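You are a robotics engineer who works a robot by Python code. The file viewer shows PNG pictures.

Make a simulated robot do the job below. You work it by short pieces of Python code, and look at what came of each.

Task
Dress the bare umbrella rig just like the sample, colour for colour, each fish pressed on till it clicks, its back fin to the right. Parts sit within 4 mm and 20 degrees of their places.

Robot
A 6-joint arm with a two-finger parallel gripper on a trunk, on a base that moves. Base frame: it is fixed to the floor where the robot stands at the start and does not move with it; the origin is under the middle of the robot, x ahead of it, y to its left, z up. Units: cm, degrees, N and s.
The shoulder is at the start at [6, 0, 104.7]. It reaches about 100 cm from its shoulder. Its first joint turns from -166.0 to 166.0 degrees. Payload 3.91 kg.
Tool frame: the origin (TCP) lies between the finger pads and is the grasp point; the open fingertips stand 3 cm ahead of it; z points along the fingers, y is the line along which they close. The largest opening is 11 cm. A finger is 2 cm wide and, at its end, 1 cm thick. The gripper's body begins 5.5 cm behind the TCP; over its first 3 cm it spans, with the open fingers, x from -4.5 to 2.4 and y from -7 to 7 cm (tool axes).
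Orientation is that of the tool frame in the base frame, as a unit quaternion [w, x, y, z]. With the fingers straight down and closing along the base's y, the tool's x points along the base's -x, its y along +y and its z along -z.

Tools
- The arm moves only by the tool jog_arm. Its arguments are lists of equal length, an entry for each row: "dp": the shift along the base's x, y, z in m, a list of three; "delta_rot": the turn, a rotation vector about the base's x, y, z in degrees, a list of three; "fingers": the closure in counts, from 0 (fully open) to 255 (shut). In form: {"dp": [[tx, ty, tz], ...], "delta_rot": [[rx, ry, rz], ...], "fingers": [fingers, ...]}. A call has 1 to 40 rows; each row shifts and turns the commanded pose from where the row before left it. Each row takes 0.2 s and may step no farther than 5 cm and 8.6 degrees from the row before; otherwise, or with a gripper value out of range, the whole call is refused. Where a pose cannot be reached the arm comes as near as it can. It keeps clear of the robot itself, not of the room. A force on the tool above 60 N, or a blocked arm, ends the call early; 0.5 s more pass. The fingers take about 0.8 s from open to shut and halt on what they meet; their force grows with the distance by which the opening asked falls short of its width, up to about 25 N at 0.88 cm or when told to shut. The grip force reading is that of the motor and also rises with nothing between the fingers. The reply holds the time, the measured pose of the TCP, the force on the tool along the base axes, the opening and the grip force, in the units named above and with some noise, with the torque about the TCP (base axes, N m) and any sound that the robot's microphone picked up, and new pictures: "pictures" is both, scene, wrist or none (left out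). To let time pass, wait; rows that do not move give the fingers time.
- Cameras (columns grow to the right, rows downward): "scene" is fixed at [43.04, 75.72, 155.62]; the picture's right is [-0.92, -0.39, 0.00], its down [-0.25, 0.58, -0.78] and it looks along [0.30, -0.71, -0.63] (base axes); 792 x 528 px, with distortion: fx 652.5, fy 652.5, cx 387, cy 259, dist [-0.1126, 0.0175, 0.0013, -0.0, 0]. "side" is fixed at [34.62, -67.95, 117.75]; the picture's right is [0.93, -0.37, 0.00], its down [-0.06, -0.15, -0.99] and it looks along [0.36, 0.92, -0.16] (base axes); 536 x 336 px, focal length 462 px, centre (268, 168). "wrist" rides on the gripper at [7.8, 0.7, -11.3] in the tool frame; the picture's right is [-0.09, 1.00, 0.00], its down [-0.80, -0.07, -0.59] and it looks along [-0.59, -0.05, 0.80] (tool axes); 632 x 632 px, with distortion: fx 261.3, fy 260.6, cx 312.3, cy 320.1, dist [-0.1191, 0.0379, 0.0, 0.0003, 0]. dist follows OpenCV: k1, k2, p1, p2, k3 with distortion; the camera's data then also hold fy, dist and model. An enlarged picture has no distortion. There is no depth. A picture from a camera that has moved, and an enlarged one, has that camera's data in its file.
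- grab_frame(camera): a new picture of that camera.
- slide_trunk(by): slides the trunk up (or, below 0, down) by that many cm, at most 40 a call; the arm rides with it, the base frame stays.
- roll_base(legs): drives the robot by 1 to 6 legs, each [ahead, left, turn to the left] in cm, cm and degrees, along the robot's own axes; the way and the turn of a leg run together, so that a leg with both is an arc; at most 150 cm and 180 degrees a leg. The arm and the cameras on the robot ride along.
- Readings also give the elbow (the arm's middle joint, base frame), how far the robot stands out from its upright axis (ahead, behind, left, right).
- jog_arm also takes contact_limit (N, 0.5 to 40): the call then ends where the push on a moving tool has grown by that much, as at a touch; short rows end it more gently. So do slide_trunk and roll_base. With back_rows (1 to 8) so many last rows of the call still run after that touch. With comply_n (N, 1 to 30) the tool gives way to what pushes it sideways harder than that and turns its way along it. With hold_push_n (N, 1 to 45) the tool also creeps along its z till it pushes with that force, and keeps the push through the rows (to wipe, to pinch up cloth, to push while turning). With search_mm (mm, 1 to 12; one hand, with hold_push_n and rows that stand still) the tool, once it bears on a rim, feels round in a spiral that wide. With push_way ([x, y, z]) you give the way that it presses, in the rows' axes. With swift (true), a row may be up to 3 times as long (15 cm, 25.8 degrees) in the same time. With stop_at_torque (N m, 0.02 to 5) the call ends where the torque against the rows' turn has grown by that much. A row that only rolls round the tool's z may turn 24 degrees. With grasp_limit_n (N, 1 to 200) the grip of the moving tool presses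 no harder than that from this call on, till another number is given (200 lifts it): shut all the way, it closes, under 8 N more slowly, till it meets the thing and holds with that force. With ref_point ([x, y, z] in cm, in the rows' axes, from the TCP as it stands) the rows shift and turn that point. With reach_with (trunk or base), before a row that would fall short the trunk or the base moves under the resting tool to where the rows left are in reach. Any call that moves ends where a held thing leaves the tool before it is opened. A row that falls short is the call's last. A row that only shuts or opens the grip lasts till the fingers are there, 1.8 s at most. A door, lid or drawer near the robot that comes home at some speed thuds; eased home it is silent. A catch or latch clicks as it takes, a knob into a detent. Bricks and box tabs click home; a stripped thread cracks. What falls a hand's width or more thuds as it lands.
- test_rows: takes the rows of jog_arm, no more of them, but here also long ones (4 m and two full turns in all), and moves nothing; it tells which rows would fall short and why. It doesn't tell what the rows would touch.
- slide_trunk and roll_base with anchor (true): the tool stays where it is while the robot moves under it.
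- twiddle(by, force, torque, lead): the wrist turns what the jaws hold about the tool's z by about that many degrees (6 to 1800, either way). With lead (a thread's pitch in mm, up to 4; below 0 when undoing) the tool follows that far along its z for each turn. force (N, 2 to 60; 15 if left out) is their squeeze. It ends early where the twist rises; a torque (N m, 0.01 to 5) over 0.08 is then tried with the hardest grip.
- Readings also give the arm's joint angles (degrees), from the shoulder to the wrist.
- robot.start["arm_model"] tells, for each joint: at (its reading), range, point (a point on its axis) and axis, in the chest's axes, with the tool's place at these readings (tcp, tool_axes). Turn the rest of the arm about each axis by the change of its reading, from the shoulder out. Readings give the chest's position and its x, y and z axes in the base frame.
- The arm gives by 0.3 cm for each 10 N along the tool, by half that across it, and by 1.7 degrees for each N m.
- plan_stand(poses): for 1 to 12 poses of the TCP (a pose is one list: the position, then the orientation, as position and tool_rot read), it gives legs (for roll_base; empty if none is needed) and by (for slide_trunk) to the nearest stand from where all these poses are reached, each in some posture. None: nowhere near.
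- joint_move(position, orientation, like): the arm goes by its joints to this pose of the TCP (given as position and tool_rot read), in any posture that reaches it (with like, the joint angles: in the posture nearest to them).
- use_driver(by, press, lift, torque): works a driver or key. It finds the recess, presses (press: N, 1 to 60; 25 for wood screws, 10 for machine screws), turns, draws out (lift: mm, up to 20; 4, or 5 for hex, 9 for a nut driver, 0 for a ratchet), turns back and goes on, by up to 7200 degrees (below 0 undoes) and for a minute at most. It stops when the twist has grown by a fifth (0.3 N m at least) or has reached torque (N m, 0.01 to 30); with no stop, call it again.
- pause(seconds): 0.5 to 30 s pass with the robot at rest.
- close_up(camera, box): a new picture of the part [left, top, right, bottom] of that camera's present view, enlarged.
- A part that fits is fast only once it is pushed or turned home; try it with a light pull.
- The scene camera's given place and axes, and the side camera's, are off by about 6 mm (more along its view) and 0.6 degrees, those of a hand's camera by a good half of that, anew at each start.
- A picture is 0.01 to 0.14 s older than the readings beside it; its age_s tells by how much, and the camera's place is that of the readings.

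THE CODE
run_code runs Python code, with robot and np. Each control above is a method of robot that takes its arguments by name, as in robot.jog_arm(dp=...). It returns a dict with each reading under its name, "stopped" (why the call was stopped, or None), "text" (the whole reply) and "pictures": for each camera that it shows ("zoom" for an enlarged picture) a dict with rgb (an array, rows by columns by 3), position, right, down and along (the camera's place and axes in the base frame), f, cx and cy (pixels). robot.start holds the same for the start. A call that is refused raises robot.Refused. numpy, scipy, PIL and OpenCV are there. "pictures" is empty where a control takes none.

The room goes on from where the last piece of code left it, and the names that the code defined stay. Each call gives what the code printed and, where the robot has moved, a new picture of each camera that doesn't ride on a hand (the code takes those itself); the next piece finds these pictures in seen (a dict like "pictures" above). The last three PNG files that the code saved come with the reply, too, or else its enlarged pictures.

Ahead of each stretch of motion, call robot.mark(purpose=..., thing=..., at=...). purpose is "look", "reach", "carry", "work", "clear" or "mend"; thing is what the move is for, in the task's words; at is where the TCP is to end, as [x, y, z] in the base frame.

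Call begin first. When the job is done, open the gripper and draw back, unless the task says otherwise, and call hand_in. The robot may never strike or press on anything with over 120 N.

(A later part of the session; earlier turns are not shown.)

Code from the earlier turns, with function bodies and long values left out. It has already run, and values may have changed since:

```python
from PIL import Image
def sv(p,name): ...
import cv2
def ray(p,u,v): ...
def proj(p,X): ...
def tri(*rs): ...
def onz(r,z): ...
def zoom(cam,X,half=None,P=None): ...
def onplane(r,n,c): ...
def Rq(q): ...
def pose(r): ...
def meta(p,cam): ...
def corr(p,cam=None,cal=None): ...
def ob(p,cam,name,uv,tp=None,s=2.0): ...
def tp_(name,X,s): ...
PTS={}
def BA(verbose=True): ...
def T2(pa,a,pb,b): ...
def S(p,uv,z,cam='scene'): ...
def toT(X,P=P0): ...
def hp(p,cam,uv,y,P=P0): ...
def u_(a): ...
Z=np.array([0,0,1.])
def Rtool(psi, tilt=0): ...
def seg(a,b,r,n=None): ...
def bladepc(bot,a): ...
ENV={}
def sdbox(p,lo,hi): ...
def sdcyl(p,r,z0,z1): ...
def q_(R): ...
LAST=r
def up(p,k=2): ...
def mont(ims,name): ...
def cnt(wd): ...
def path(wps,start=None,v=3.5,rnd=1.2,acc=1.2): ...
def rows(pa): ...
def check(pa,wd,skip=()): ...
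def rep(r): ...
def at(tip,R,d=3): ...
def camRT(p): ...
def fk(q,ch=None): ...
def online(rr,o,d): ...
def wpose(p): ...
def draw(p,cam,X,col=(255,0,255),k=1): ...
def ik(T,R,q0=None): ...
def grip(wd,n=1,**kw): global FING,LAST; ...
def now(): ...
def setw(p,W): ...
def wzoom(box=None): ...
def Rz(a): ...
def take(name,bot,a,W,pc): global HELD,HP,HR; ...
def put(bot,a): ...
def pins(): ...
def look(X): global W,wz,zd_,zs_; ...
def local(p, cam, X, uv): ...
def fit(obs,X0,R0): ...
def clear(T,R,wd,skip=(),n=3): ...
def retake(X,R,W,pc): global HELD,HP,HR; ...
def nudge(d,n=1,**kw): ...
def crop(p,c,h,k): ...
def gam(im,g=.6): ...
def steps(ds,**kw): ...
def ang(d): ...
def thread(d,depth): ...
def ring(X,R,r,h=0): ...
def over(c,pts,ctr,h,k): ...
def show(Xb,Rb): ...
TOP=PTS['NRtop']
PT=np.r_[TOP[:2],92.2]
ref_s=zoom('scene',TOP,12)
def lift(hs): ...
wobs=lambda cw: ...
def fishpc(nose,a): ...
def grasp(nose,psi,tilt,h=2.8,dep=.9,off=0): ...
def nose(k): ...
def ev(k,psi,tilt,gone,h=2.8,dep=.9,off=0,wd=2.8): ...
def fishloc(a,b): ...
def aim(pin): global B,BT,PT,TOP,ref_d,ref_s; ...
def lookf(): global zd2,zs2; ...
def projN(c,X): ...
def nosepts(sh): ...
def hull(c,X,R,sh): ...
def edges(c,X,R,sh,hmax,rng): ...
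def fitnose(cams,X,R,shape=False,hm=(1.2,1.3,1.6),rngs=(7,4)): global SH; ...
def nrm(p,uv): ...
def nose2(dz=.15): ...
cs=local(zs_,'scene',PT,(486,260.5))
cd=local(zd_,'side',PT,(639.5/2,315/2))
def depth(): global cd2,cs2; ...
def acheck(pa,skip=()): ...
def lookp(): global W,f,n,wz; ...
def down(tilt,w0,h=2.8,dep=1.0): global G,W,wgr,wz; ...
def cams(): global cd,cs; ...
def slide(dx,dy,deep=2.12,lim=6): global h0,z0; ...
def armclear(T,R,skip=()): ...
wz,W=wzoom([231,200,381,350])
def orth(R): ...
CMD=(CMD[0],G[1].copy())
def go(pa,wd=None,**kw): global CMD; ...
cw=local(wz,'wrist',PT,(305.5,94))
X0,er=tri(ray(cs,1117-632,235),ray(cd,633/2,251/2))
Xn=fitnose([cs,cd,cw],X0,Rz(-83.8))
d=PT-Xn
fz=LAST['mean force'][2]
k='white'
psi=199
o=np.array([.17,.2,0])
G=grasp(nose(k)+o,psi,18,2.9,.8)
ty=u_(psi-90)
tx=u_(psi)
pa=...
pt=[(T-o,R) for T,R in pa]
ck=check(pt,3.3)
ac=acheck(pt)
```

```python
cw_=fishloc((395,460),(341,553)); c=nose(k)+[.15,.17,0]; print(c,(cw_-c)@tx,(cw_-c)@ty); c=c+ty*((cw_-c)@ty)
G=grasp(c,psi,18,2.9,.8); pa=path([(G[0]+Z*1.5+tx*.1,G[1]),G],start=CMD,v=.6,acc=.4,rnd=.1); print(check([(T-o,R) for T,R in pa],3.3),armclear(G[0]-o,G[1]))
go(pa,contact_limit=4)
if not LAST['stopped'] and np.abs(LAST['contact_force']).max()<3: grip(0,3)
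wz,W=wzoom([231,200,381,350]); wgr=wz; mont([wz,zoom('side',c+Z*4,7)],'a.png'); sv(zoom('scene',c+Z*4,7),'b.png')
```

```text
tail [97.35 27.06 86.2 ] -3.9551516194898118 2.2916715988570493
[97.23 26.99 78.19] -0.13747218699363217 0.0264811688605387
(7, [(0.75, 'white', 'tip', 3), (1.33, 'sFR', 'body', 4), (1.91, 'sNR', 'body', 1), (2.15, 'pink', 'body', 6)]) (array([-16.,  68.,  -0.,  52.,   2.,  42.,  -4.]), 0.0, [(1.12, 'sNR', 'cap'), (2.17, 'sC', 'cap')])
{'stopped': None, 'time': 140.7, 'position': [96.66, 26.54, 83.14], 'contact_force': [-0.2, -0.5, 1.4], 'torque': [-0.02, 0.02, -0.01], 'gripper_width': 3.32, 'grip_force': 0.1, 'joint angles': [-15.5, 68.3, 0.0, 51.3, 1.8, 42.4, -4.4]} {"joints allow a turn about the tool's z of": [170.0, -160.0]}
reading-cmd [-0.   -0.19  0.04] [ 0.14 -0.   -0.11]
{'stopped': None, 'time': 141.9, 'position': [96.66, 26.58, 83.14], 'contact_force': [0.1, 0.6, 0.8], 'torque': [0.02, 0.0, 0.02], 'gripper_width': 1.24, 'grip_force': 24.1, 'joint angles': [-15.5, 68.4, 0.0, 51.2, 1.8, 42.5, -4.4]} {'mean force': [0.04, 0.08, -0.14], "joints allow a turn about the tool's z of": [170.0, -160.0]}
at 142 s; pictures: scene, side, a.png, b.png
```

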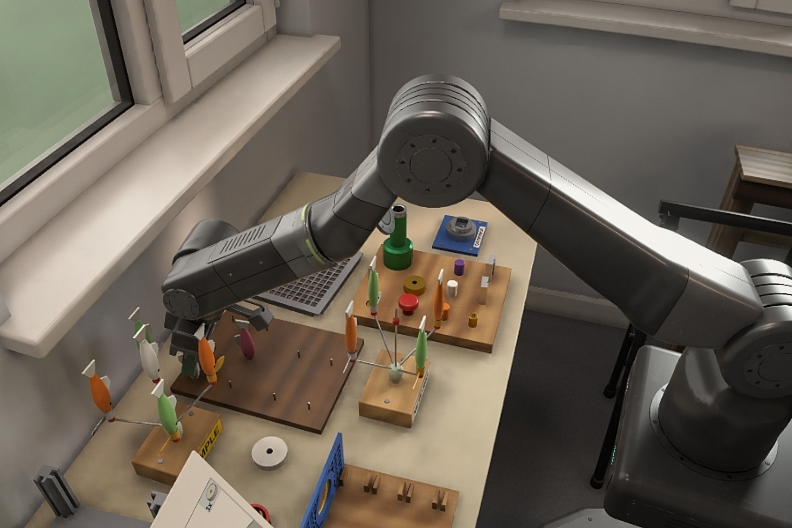

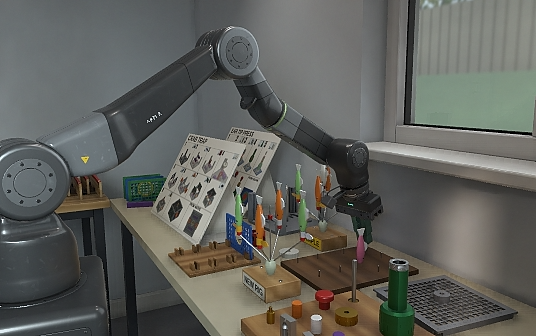

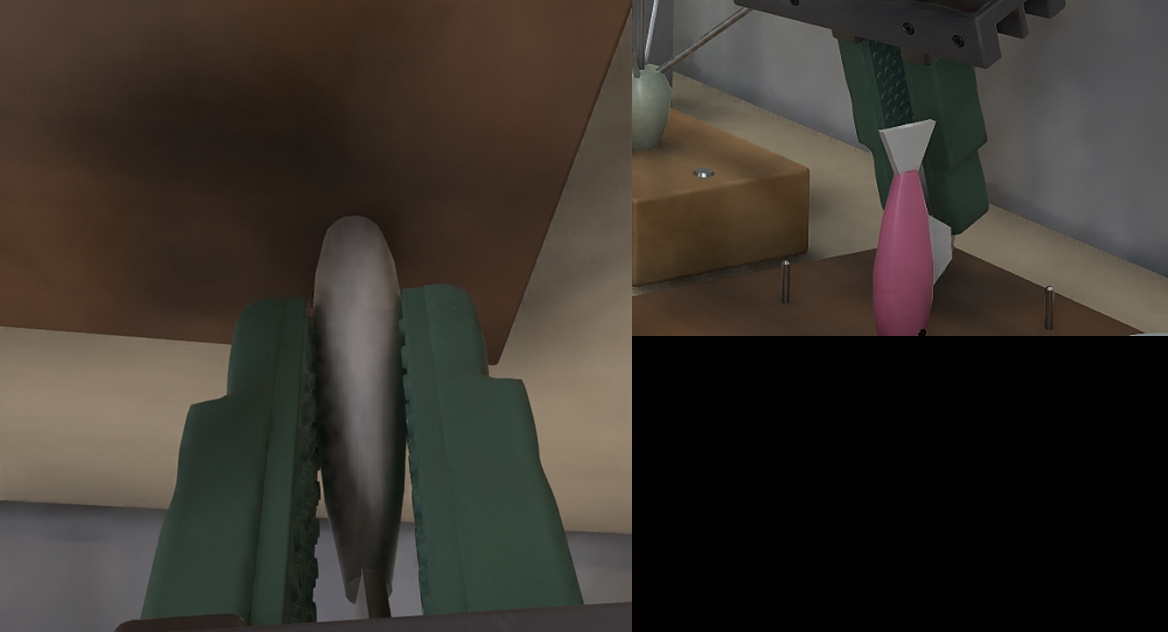

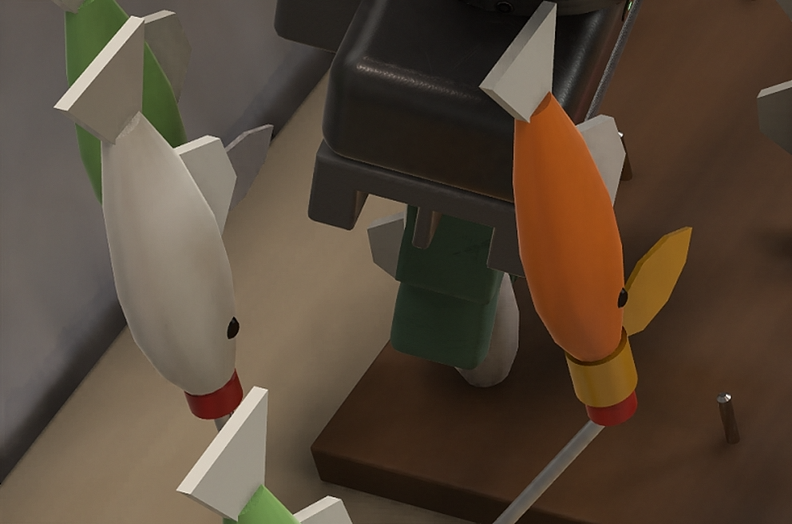

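```python
take(k,c,14.5,CMD,fishpc); ENV['tp_'+k]=seg(nose(k),nose(k)+Z*1.5,.15)
aim('C')
e=put(PT+Z*.55+[.1,.15,0],-83.8)
p0=lift([0,.25,.75,1.5,2.3])
pa=p0[:-1]+path([(CMD[0]+Z*3.5,CMD[1]),(CMD[0]+Z*9+tx*1-ty*1.5,CMD[1]),(CMD[0]+[-7,-6,19],Rz(-12)@CMD[1]),(e[0]+[9,1,5.5],Rz(20)@e[1]),(e[0]+[1.5,0,4.8],e[1]),(e[0]+[0,0,2.5],e[1]),e],start=p0[-1],rnd=1.1); ck=check(pa,1.4); ac=acheck(pa); print(ck,ac, clear(e[0]-Z*2.6,e[1],3),armclear(e[0]-Z*2.6,e[1]))
robot.mark(purpose='carry',thing='white fish',at=list(e[0]-Z*2.6))
if min(x[0] for x in ck[1] if x[1] not in('tp_'+k,'pinC'))>.9 and ac[0][0]>.9:
    go(pa+[pa[-1]]); look(TOP); zd2=zoom('side',TOP+Z*3,6); mont([ref_s,zd2],'c.png')
```

```text
in hand [ 0.9  -0.    4.96]
(25, [(0.08, 'tp_white', 'held', 0), (0.55, 'pinC', 'held', 24), (0.64, 'tp_white', 'tip', 0), (1.07, 'sFR', 'body', 1), (2.15, 'sNR', 'body', 3)]) [(1.14, 'sNR', 'cap', 0), (1.38, 'sNR', 'cap', 1)] [(1.23, 'pinC', 'tip'), (2.09, 'fFL', 'fing'), (2.35, 'fNL', 'fing')] (array([-22.,  32.,  -0., 101., -22.,  53., 116.]), 0.0, [(14.35, 'fNL', 'j5'), (15.46, 'fFL', 'j5')])
{'stopped': None, 'time': 147.3, 'position': [67.79, 17.28, 100.49], 'contact_force': [0.3, -0.8, -0.6], 'torque': [0.04, -0.02, 0.02], 'gripper_width': 1.24, 'grip_force': 25.2, 'joint angles': [-22.2, 29.3, 0.0, 99.5, -21.5, 56.7, 114.3]} {"joints allow a turn about the tool's z of": [50.0, -280.0]}
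reading-cmd [-0.06 -0.11 -0.02] [-0.1  -0.17 -0.02]
held bottom [67.87 16.65 95.54] target [67.81 16.62 94.9 ]
at 147 s; pictures: scene, side, a.png, b.png, c.png
```

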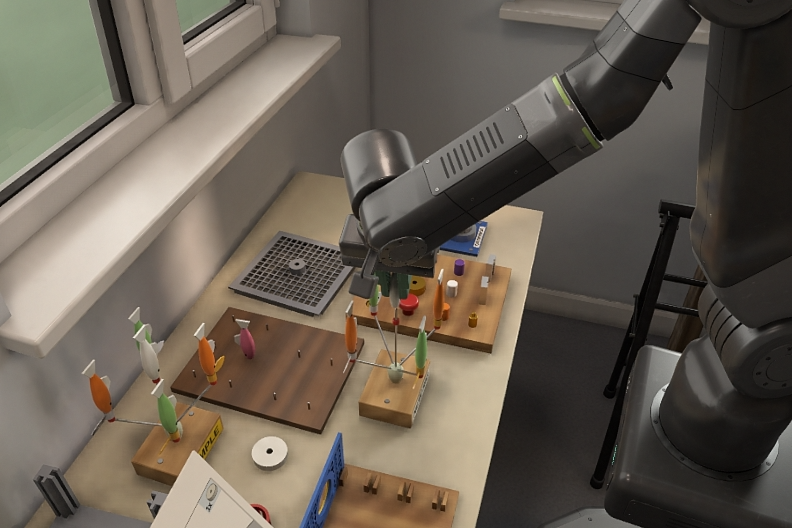

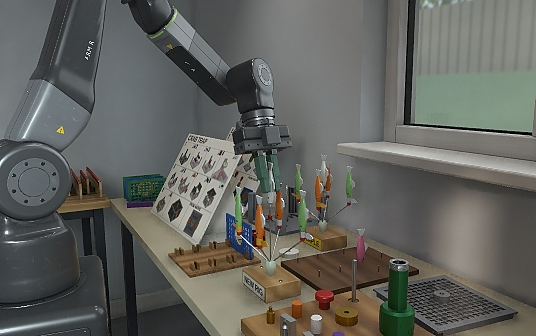

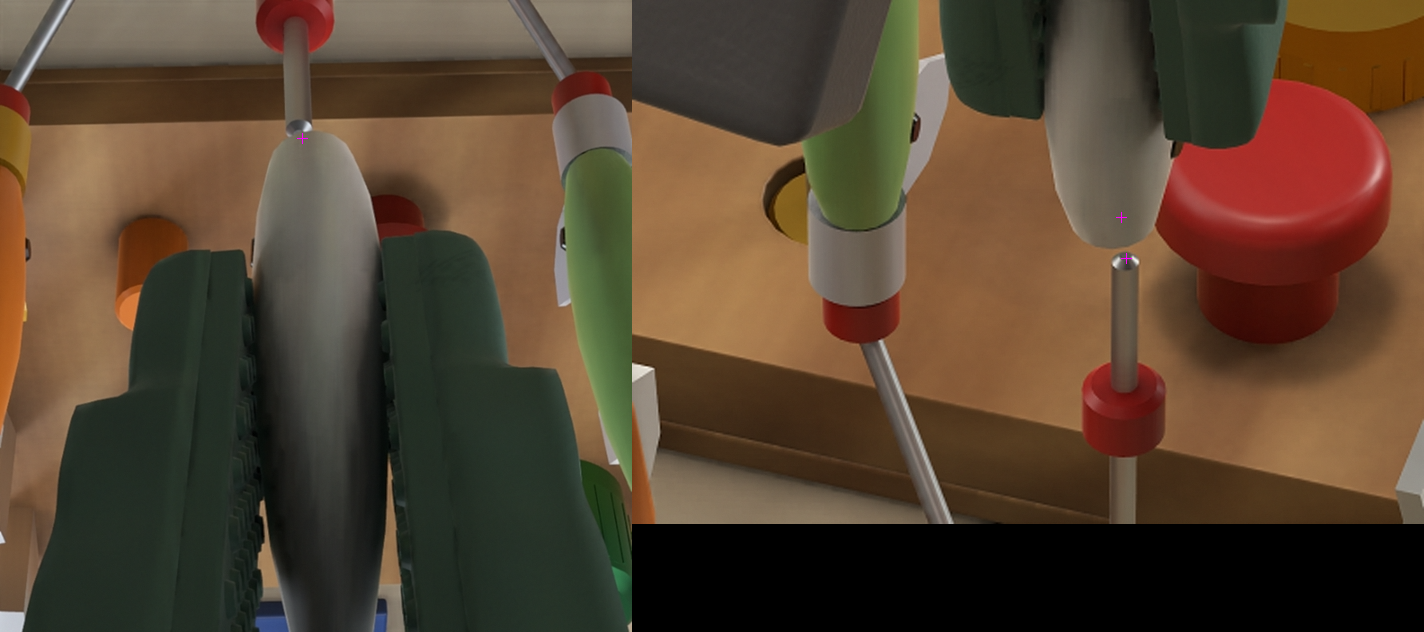

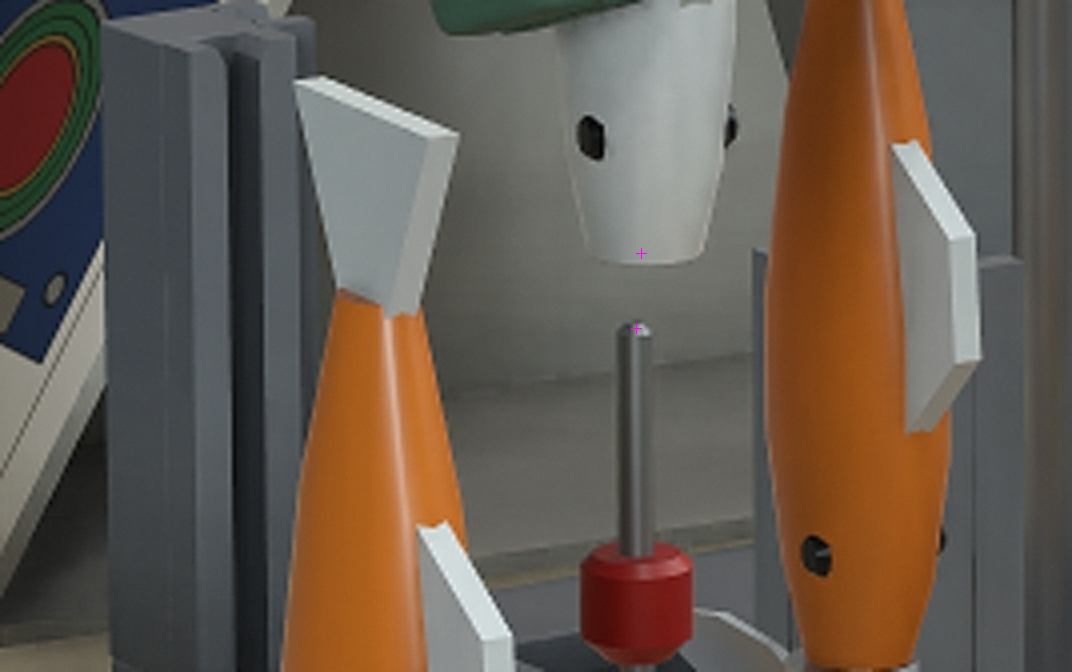

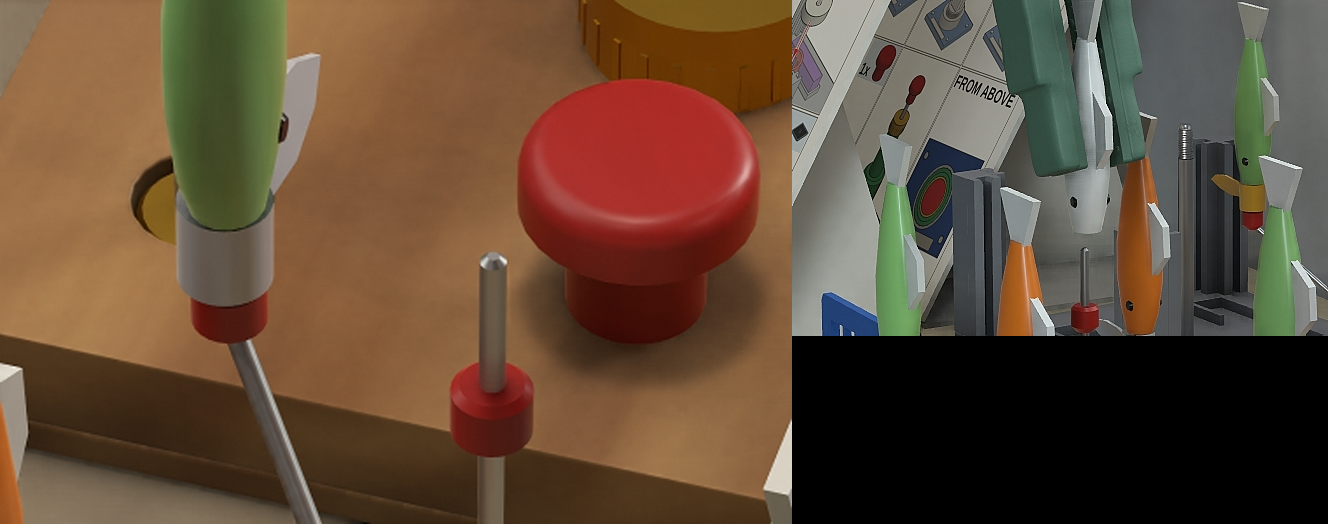

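```python
UV=((493.5,255.5),(634/2,320/2)); cams(); cw=local(wz,'wrist',PT,(299.5,134))
X0,er=tri(ray(cs,1113-632,221),ray(cd,645/2,255/2)); print(X0-PT,er)
Xn=fitnose([cs,cd,cw],X0,Rz(-93))
zf=zoom('side',Xn+Z*3,10); cf=corr(zf,'side'); cf['position']=cd['position']; im=np.array(up(zf))
for a_,col in ((-83.8,(255,0,0)),(-93.8,(0,0,255))):
    for hh in (3.3,4.35): cv2.drawMarker(im,tuple(np.round(proj(cf,Xn+Z*hh+2.1*u_(a_))*2).astype(int).tolist()),col,cv2.MARKER_CROSS,11,1)
Image.fromarray(im).save('b.png')
```

```text
[0.13 0.06 0.53] [0. 0.]
nose-pin [0.105, 0.043, 0.57] shape [0.48 0.47 1.03 0.62 1.16 0.75] med 1.1242581715695792 [64, 57, 79]
at 147 s; pictures: a.png, b.png
```

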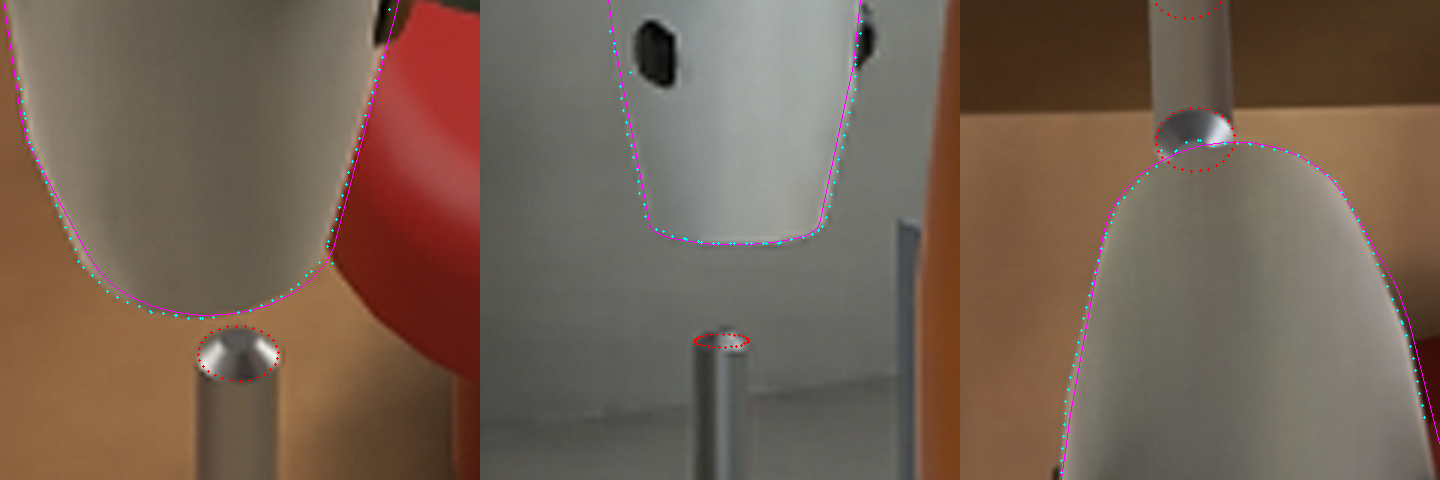

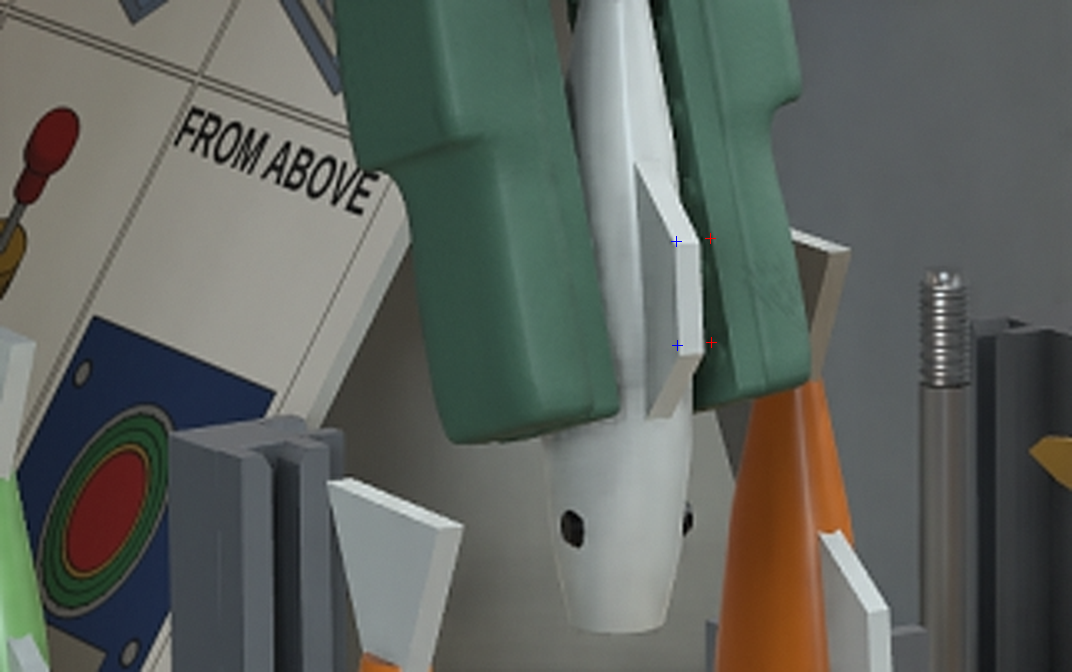

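```python
d=PT+Z*.2-Xn; N=CMD[0]+CMD[1]@HP; R2=Rz(6.5)@CMD[1]; T2_=N+d-R2@HP
print(clear(T2_-Z*2.3,R2,3))
go([CMD,(T2_+Z*.15,R2),(T2_,R2)]); look(TOP); cams(); Xn=fitnose([cs,cd],PT+Z*.2,Rz(-83.8),rngs=(12,7,4))
```

```text
[(1.32, 'pinC', 'tip'), (2.27, 'fFL', 'fing'), (2.45, 'fNL', 'fing')]
{'stopped': None, 'time': 147.9, 'position': [67.59, 17.28, 100.25], 'contact_force': [0.3, 0.5, -0.4], 'torque': [0.03, -0.02, -0.01], 'gripper_width': 1.24, 'grip_force': 24.8, 'joint angles': [-22.3, 28.7, 0.0, 101.4, -22.6, 53.8, 109.3]} {"joints allow a turn about the tool's z of": [60.0, -280.0]}
reading-cmd [-0.06 -0.08  0.06] [-0.28 -0.02 -0.11]
held bottom [67.75 16.62 95.24] target [67.81 16.62 94.9 ]
nose-pin [-0.066, -0.005, 0.251] shape [0.48 0.47 1.03 0.62 1.16 0.75] med 0.5151813420240501 [73, 56]
at 148 s; pictures: scene, side, b.png, a.png
```

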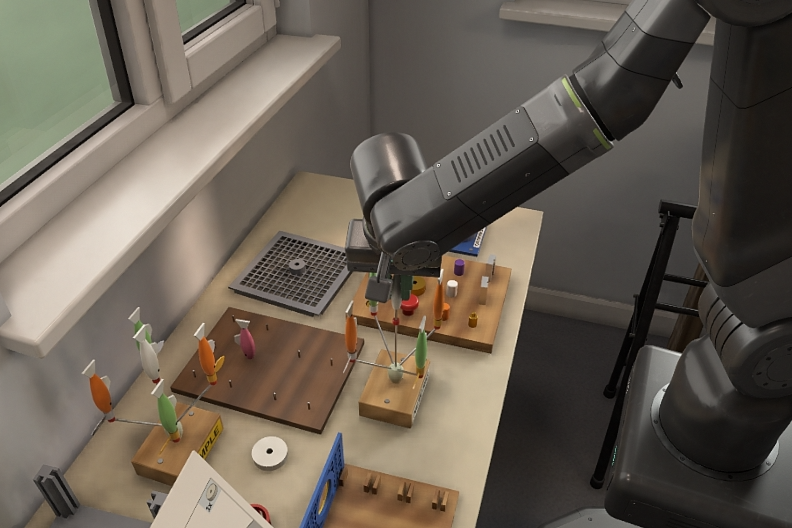

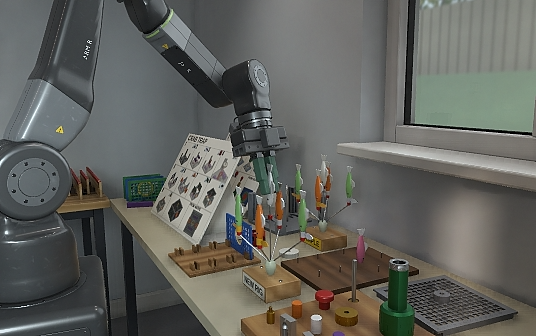

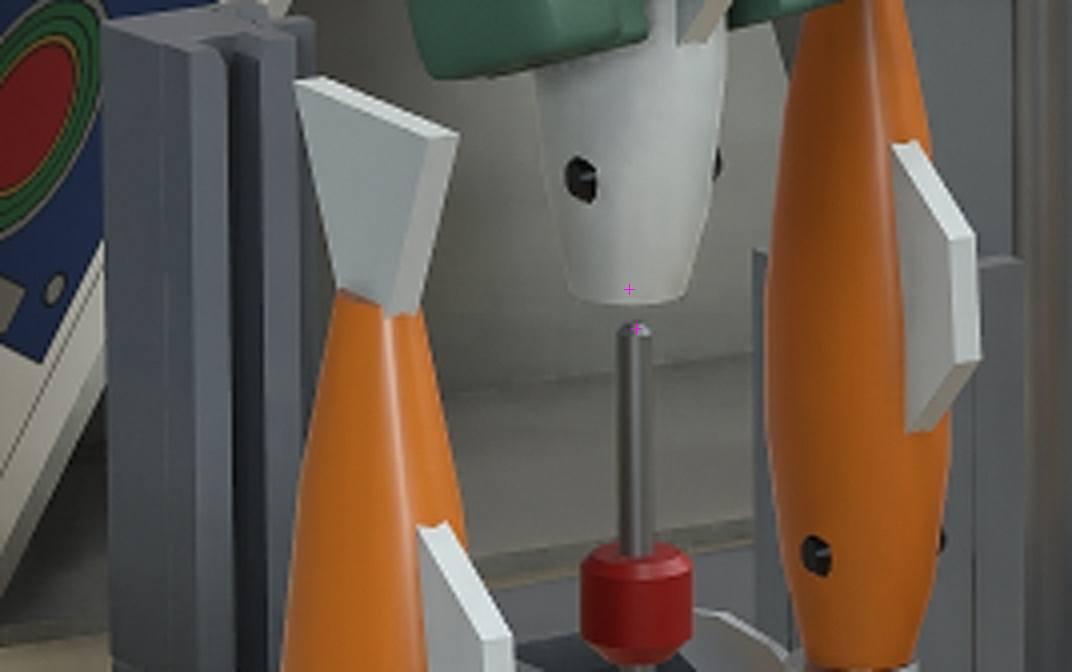

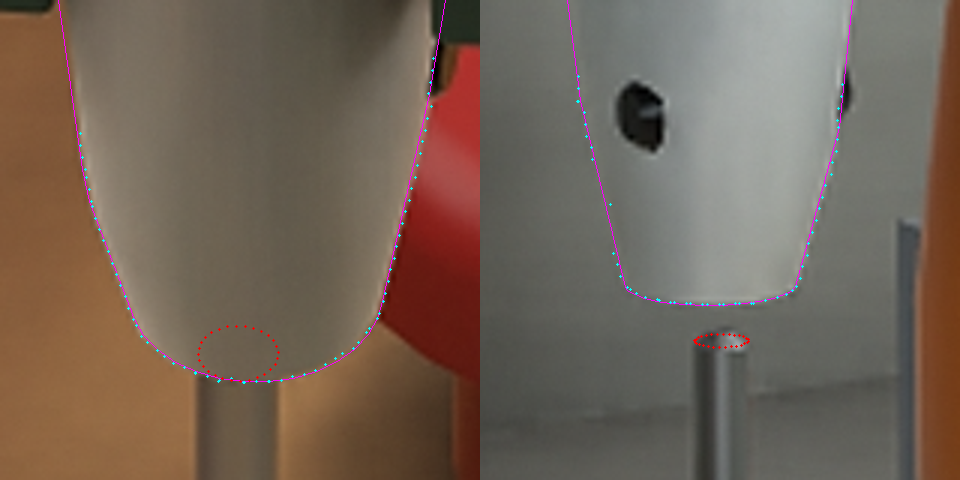

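```python
robot.mark(purpose='work',thing='white fish',at=list(CMD[0]-Z*2.3))
h=slide(.05,0,deep=2.18)
```

```text
{'stopped': None, 'time': 150.2, 'position': [67.6, 17.14, 98.07], 'contact_force': [0.4, 1.0, 3.1], 'torque': [-0.06, -0.05, 0.01], 'gripper_width': 1.24, 'grip_force': 24.4, 'joint angles': [-22.3, 31.0, 0.0, 102.8, -24.0, 50.4, 111.4]} {"joints allow a turn about the tool's z of": [60.0, -280.0], 'heard': 'snap'}
reading-cmd [-0.11 -0.21  0.24] [-0.34 -0.02 -0.12]
nose rel tip by readings -2.0003527527298104
at 150 s; pictures: scene, side, b.png
```

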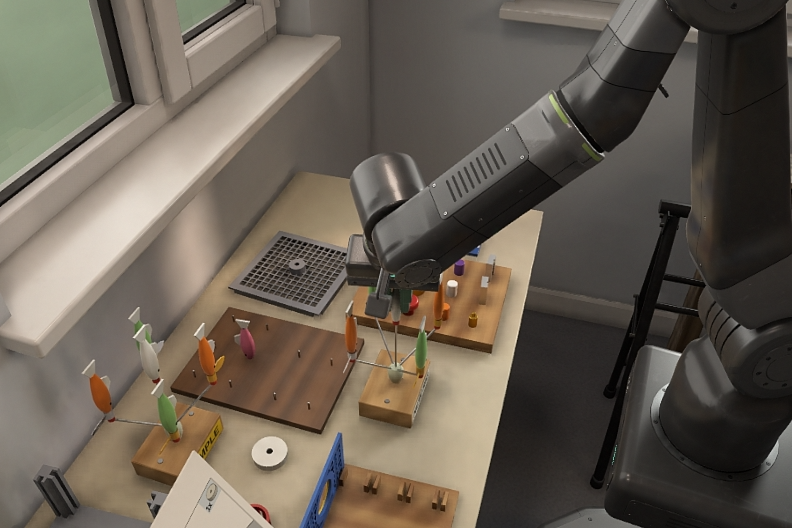

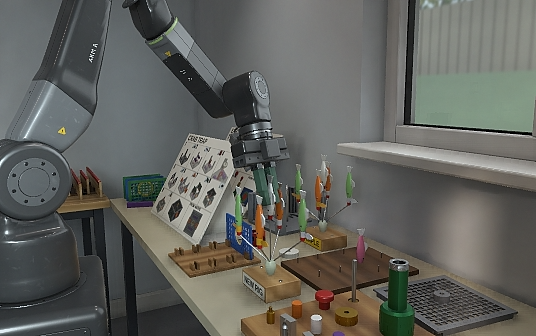

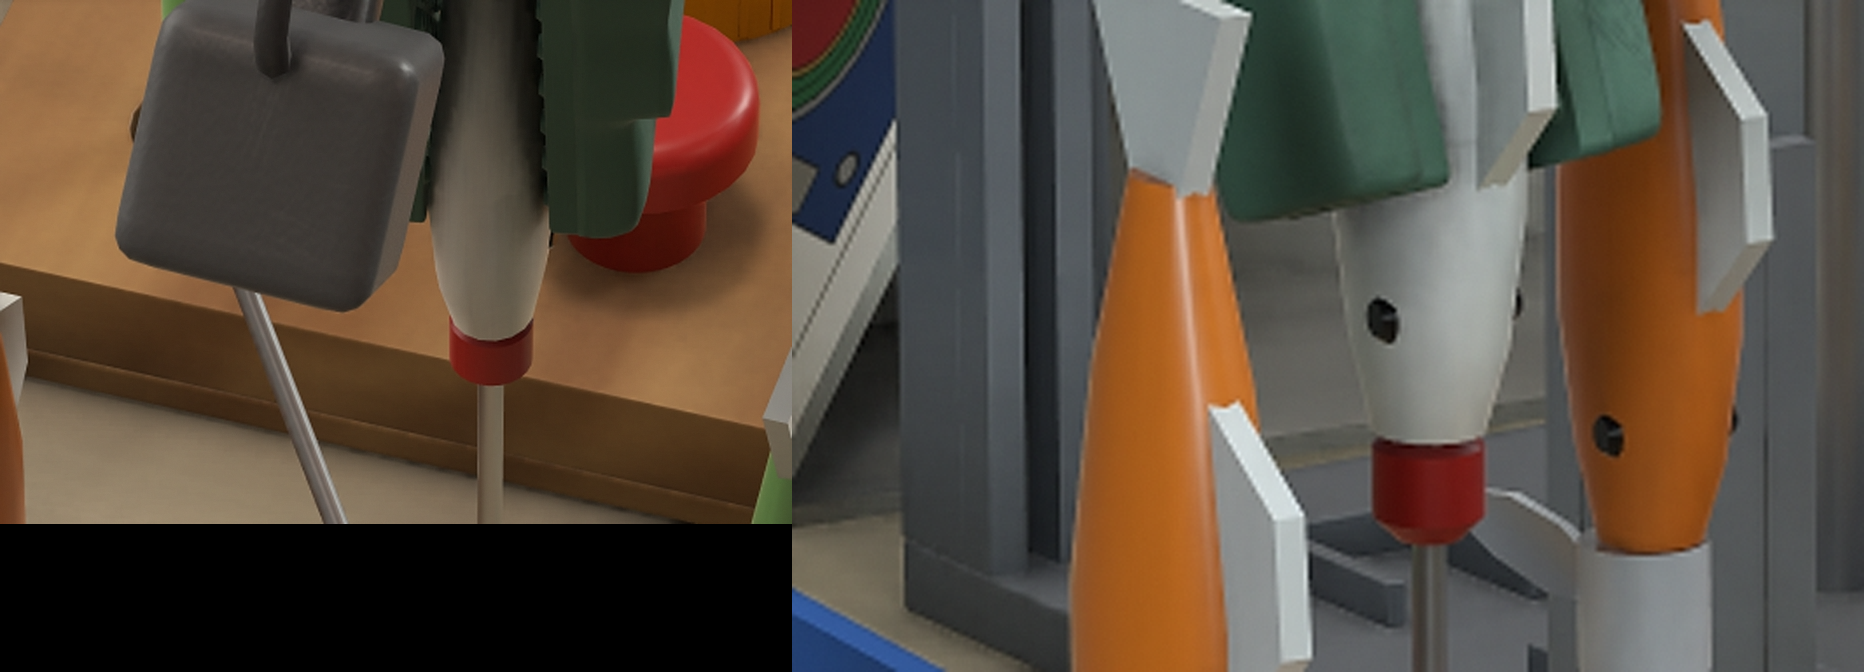

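```python
steps([[0,0,.22],[0,0,0],[0,0,0]]); h2=depth(); fz=LAST['mean force'][2]
ENV['fC']=fishpc(np.r_[TOP[:2],93.0],-83.8); HELD=None
pa=path([(CMD[0]+Z*10,CMD[1]),(CMD[0]+[-6,-8,17],CMD[1])],start=CMD,rnd=1.2,acc=.8); print(check(pa,3))
if fz<-1 and abs(h2-h)<.1:
    robot.mark(purpose='clear',thing='white fish',at=list(pa[-1][0])); grip(3)
    go(pa,[3 if p[0][2]<pa[0][0][2]+9 else 11 for p in pa[1:]])
    n1=zoom('scene',[68,16.7,92],5); n2=zoom('side',[68,16.7,93],4); m1=zoom('scene',[91.5,38.3,92],3.5); m2=zoom('side',[91.5,38.3,93],5)
    mont([n1,m1],'a.png'); mont([n2,m2],'b.png'); up(n1).save('c.png')
```

```text
{'stopped': None, 'time': 150.8, 'position': [67.59, 17.13, 98.07], 'contact_force': [1.5, 1.9, -0.7], 'torque': [-0.06, -0.03, -0.01], 'gripper_width': 1.24, 'grip_force': 25.1, 'joint angles': [-22.3, 30.9, 0.0, 102.9, -24.0, 50.4, 111.4]} {'mean force': [2.32, 0.72, -0.92], "joints allow a turn about the tool's z of": [60.0, -280.0]}
reading-cmd [-0.11 -0.22  0.02] [-0.35 -0.09 -0.16]
nose rel tip by readings -1.9969524142247934
(11, [(0.6, 'fC', 'tip', 0), (1.31, 'pinC', 'tip', 0), (2.25, 'fFL', 'fing', 0), (2.55, 'fNL', 'fing', 0), (3.17, 'fNR', 'tip', 2)])
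at 151 s; pictures: scene, side, b.png
```

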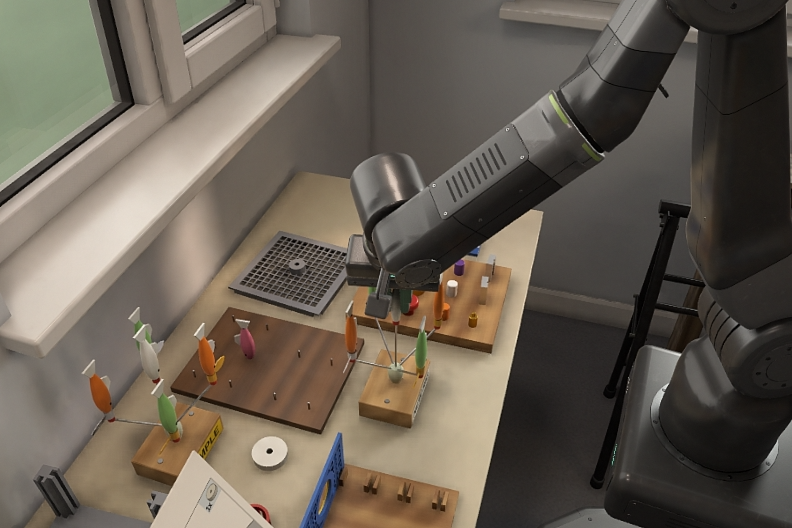

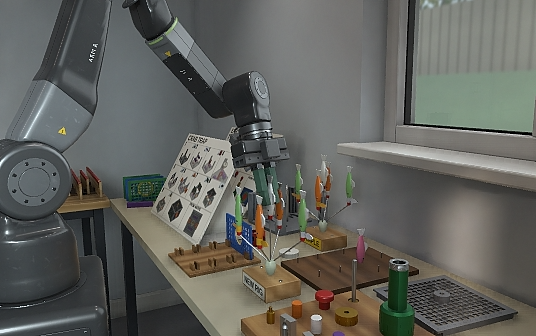

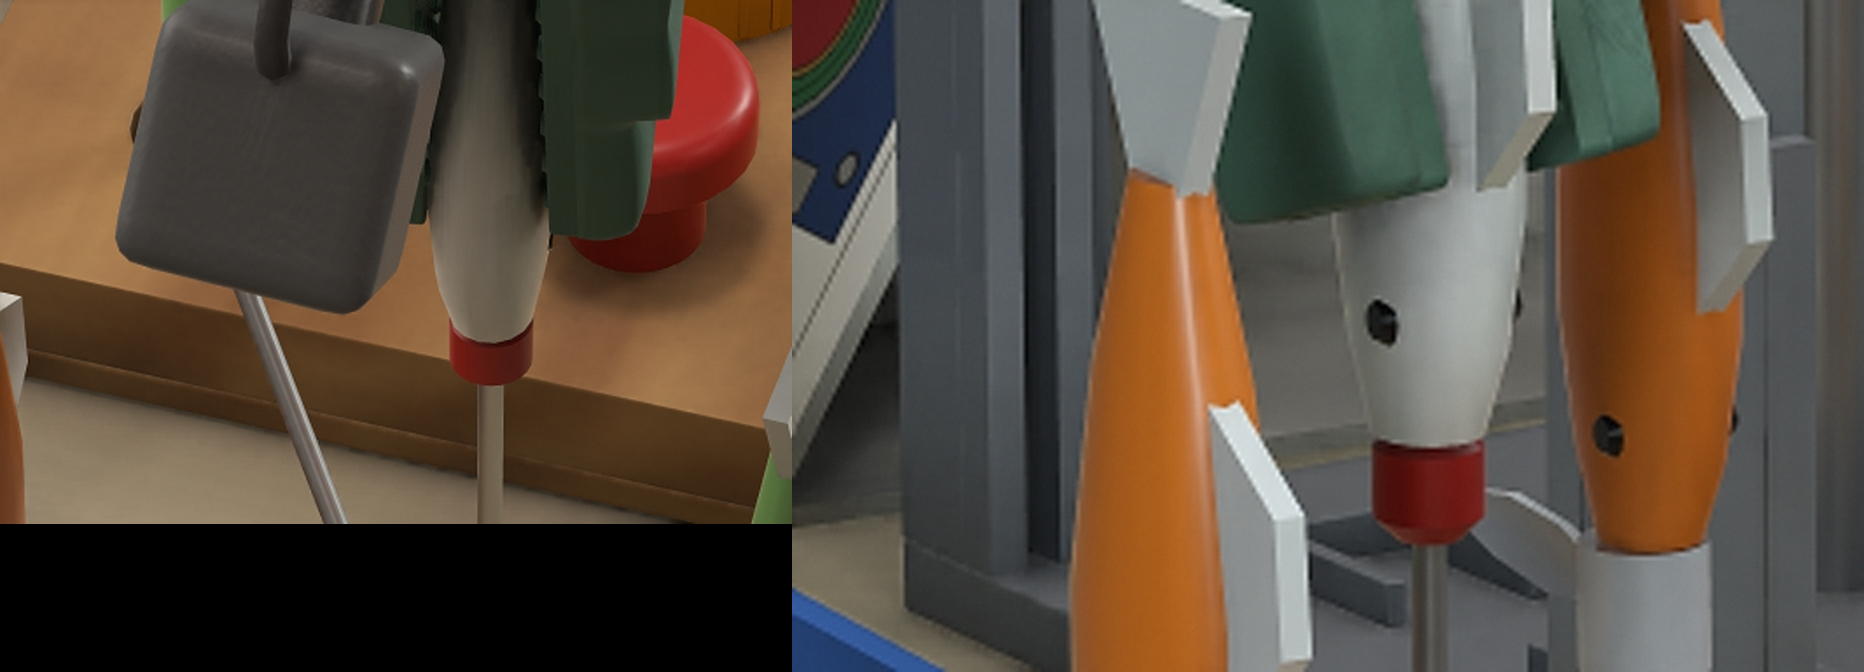

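```python
steps([[.04,0,.08],[0,0,0],[0,0,0]]); h2=depth(); fz=LAST['mean force'][2]
pa=path([(CMD[0]+Z*10,CMD[1]),(CMD[0]+[-6,-8,17],CMD[1])],start=CMD,rnd=1.2,acc=.8)
if fz<-1 and abs(h2-h)<.1:
    robot.mark(purpose='clear',thing='white fish',at=list(pa[-1][0])); grip(3)
    go(pa,[3 if p[0][2]<pa[0][0][2]+9 else 11 for p in pa[1:]])
    n1=zoom('scene',[68,16.7,92],4.5); n2=zoom('side',[68,16.7,93],4); m1=zoom('scene',[91.5,38.3,92],3.3); m2=zoom('side',[91.5,38.3,93],5)
    mont([n1,m1],'a.png'); mont([n2,m2],'b.png'); up(n1).save('c.png')
```

```text
{'stopped': None, 'time': 151.5, 'position': [67.6, 17.13, 98.07], 'contact_force': [0.2, 0.9, -4.0], 'torque': [-0.06, -0.06, 0.0], 'gripper_width': 1.24, 'grip_force': 24.7, 'joint angles': [-22.3, 31.0, 0.0, 102.8, -23.9, 50.5, 111.3]} {'mean force': [0.48, 0.87, -3.96], "joints allow a turn about the tool's z of": [60.0, -280.0]}
reading-cmd [-0.14 -0.22 -0.06] [-0.31 -0.01 -0.17]
nose rel tip by readings -2.0001426993178058
{'stopped': None, 'time': 153.2, 'position': [67.6, 17.14, 98.08], 'contact_force': [1.1, -0.5, 0.4], 'torque': [0.02, 0.02, 0.02], 'gripper_width': 3.04, 'grip_force': 0.0, 'joint angles': [-22.3, 31.0, 0.0, 102.7, -23.9, 50.5, 111.3]} {'mean force': [-0.05, -0.13, -1.03], "joints allow a turn about the tool's z of": [60.0, -280.0]}
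{'stopped': None, 'time': 156.4, 'position': [61.58, 9.09, 115.18], 'contact_force': [0.7, 0.7, 0.2], 'torque': [0.0, -0.01, 0.02], 'gripper_width': 10.94, 'grip_force': 0.0, 'joint angles': [-13.7, 8.4, 0.0, 98.6, -18.9, 72.7, 92.2]} {"joints allow a turn about the tool's z of": [80.0, -260.0]}
reading-cmd [-0.12 -0.19  0.17] [ 0.09 -0.05 -0.04]
at 156 s; pictures: scene, side, a.png, b.png, c.png
```

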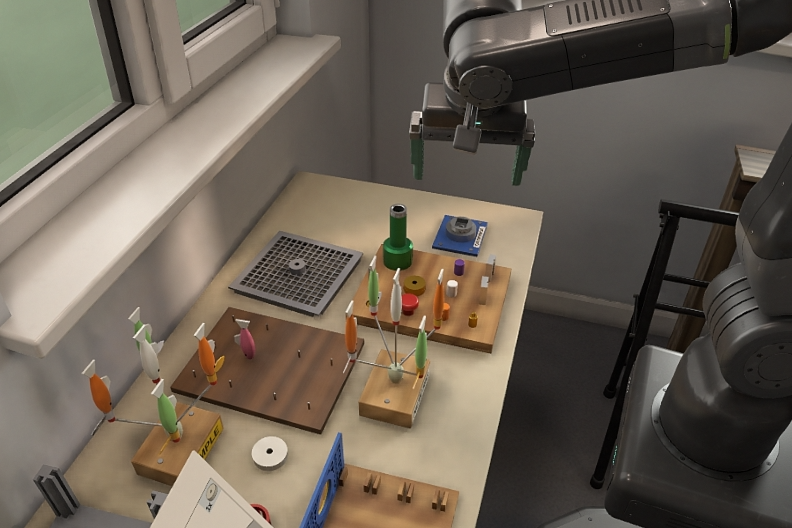

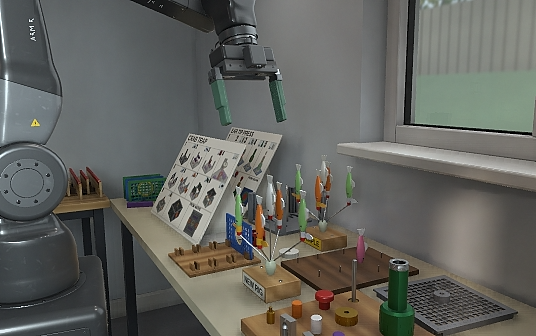

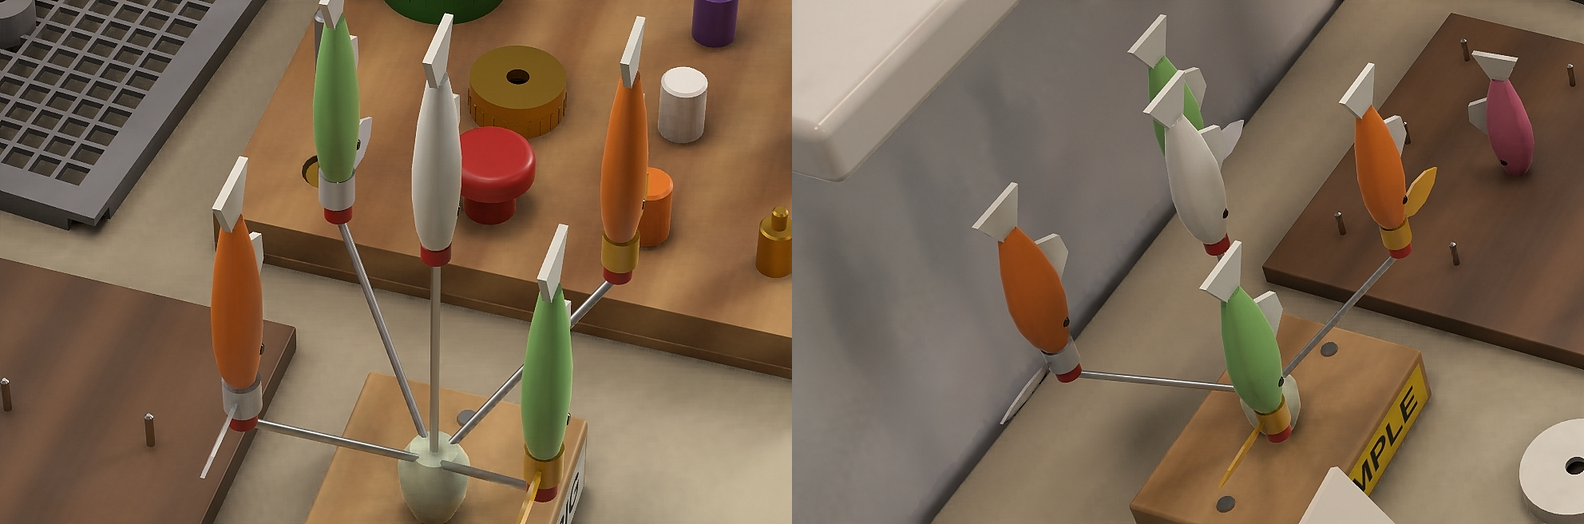

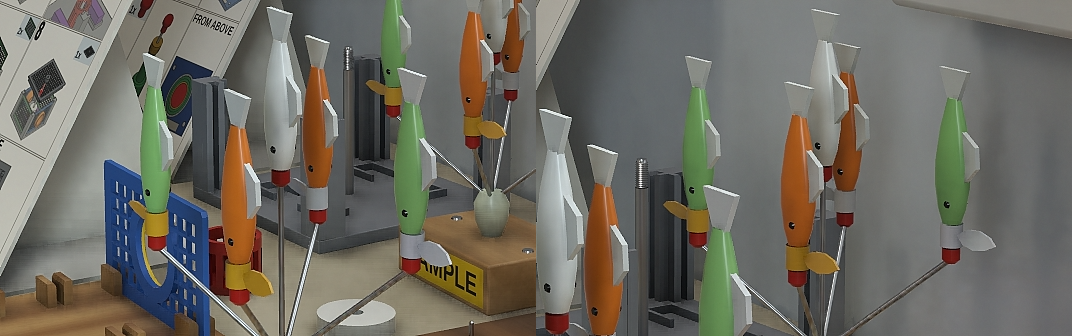

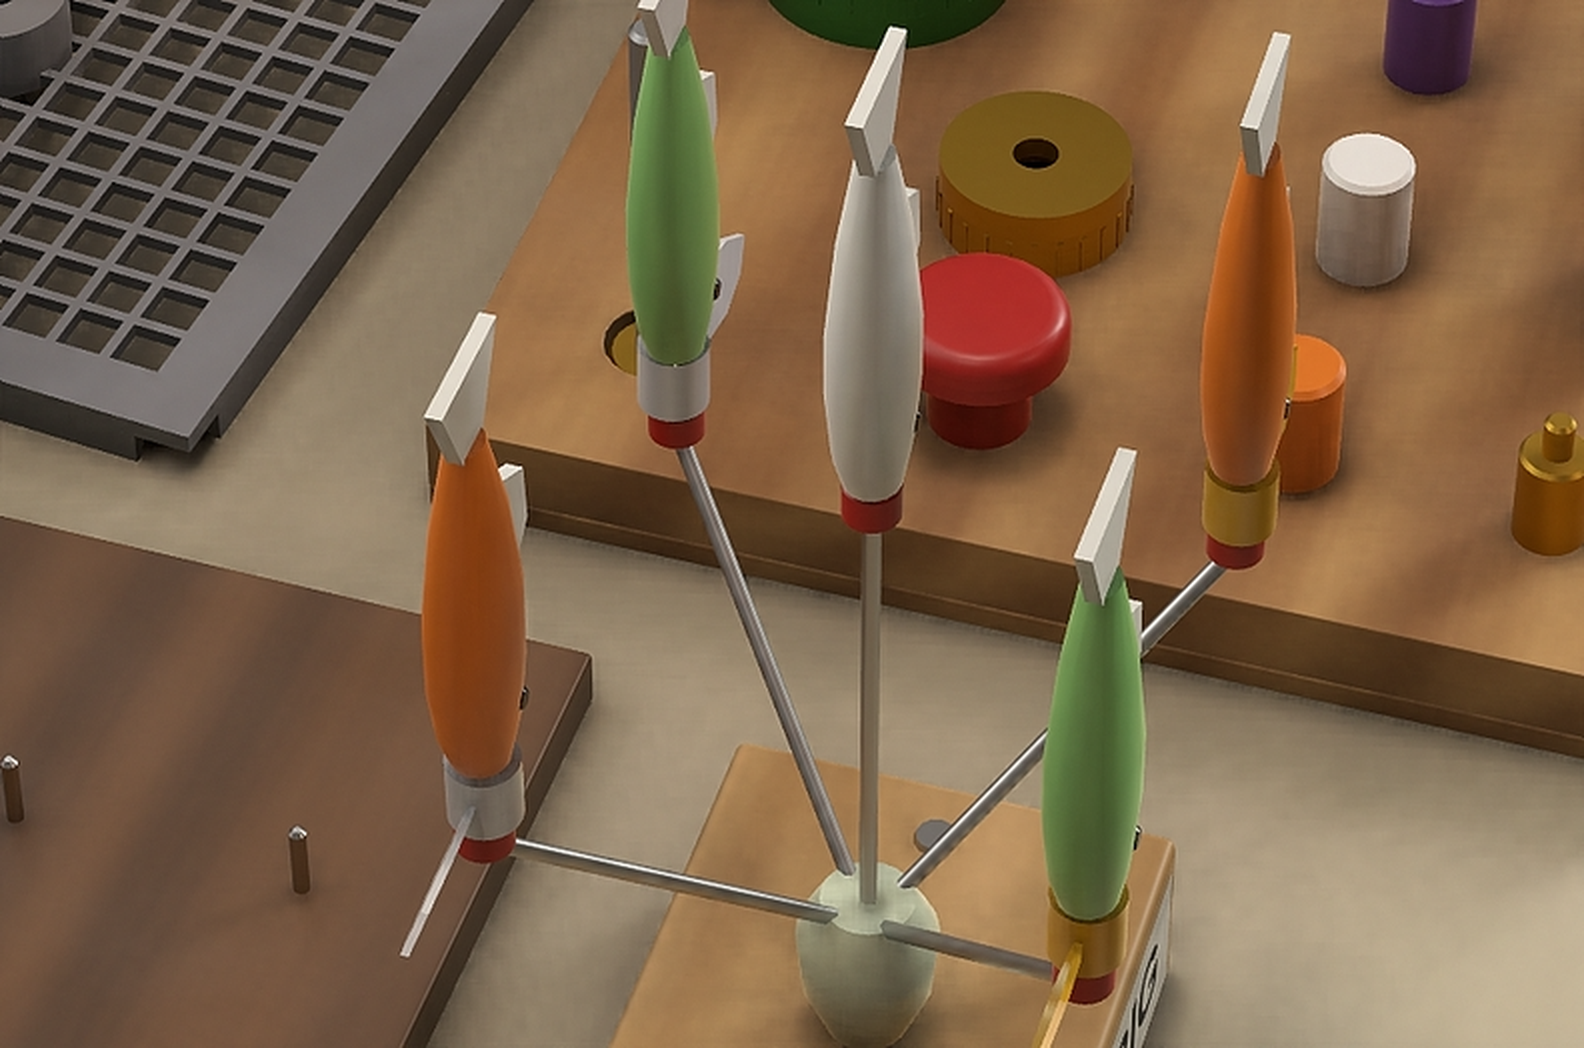

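```python
for k,(a,b,sd_) in {'FL':((433,418),(486,315),(317,38)),'C':((854,125),(897,29),(279,10)),'NR':((1250,126),(1281,35),(237,93)),'NL':((1083,558),(1127,451),(153,56))}.items():
    a,b=np.array(a)/2,np.array(b)/2; X,er=T2(n1,(a+b)/2,n2,sd_); print(k,'tail-pin',X[:2]-PTS[k+'top'][:2],'z',round(X[2],2),'dir',round(ang(S(n1,b,X[2])-S(n1,a,X[2])),1))
X,er=T2(m1,(1357-792,83),m2,(799-536,84)); print('sample NR',X,ang(S(m1,(1372-792,65),X[2])-S(m1,(1341-792,102),X[2])))
pts=[]
for k,ba in {'NR':-83.8,'FR':-83.8,'NL':96.2,'FL':96.2}.items():
    p=np.r_[PTS[k+'top'][:2],0]; pts+=[p+Z*89.7+3.61*u_(ba),p+Z*98.3+1.15*u_(96.2),p+Z*98.3-1.15*u_(96.2)]
mont([draw(zoom('scene',[68,16.7,92],3.7),'scene',pts),draw(n2,'side',pts)],'a.png')
```

```text
FL tail-pin [0.02 0.07] z 98.34 dir -83.9
C tail-pin [0.   0.06] z 101.08 dir -83.5
NR tail-pin [0.01 0.06] z 98.33 dir -82.6
NL tail-pin [-0.01  0.07] z 98.37 dir -85.1
sample NR [87.31 32.99 98.33] -87.14875833032288
at 156 s; pictures: a.png
```

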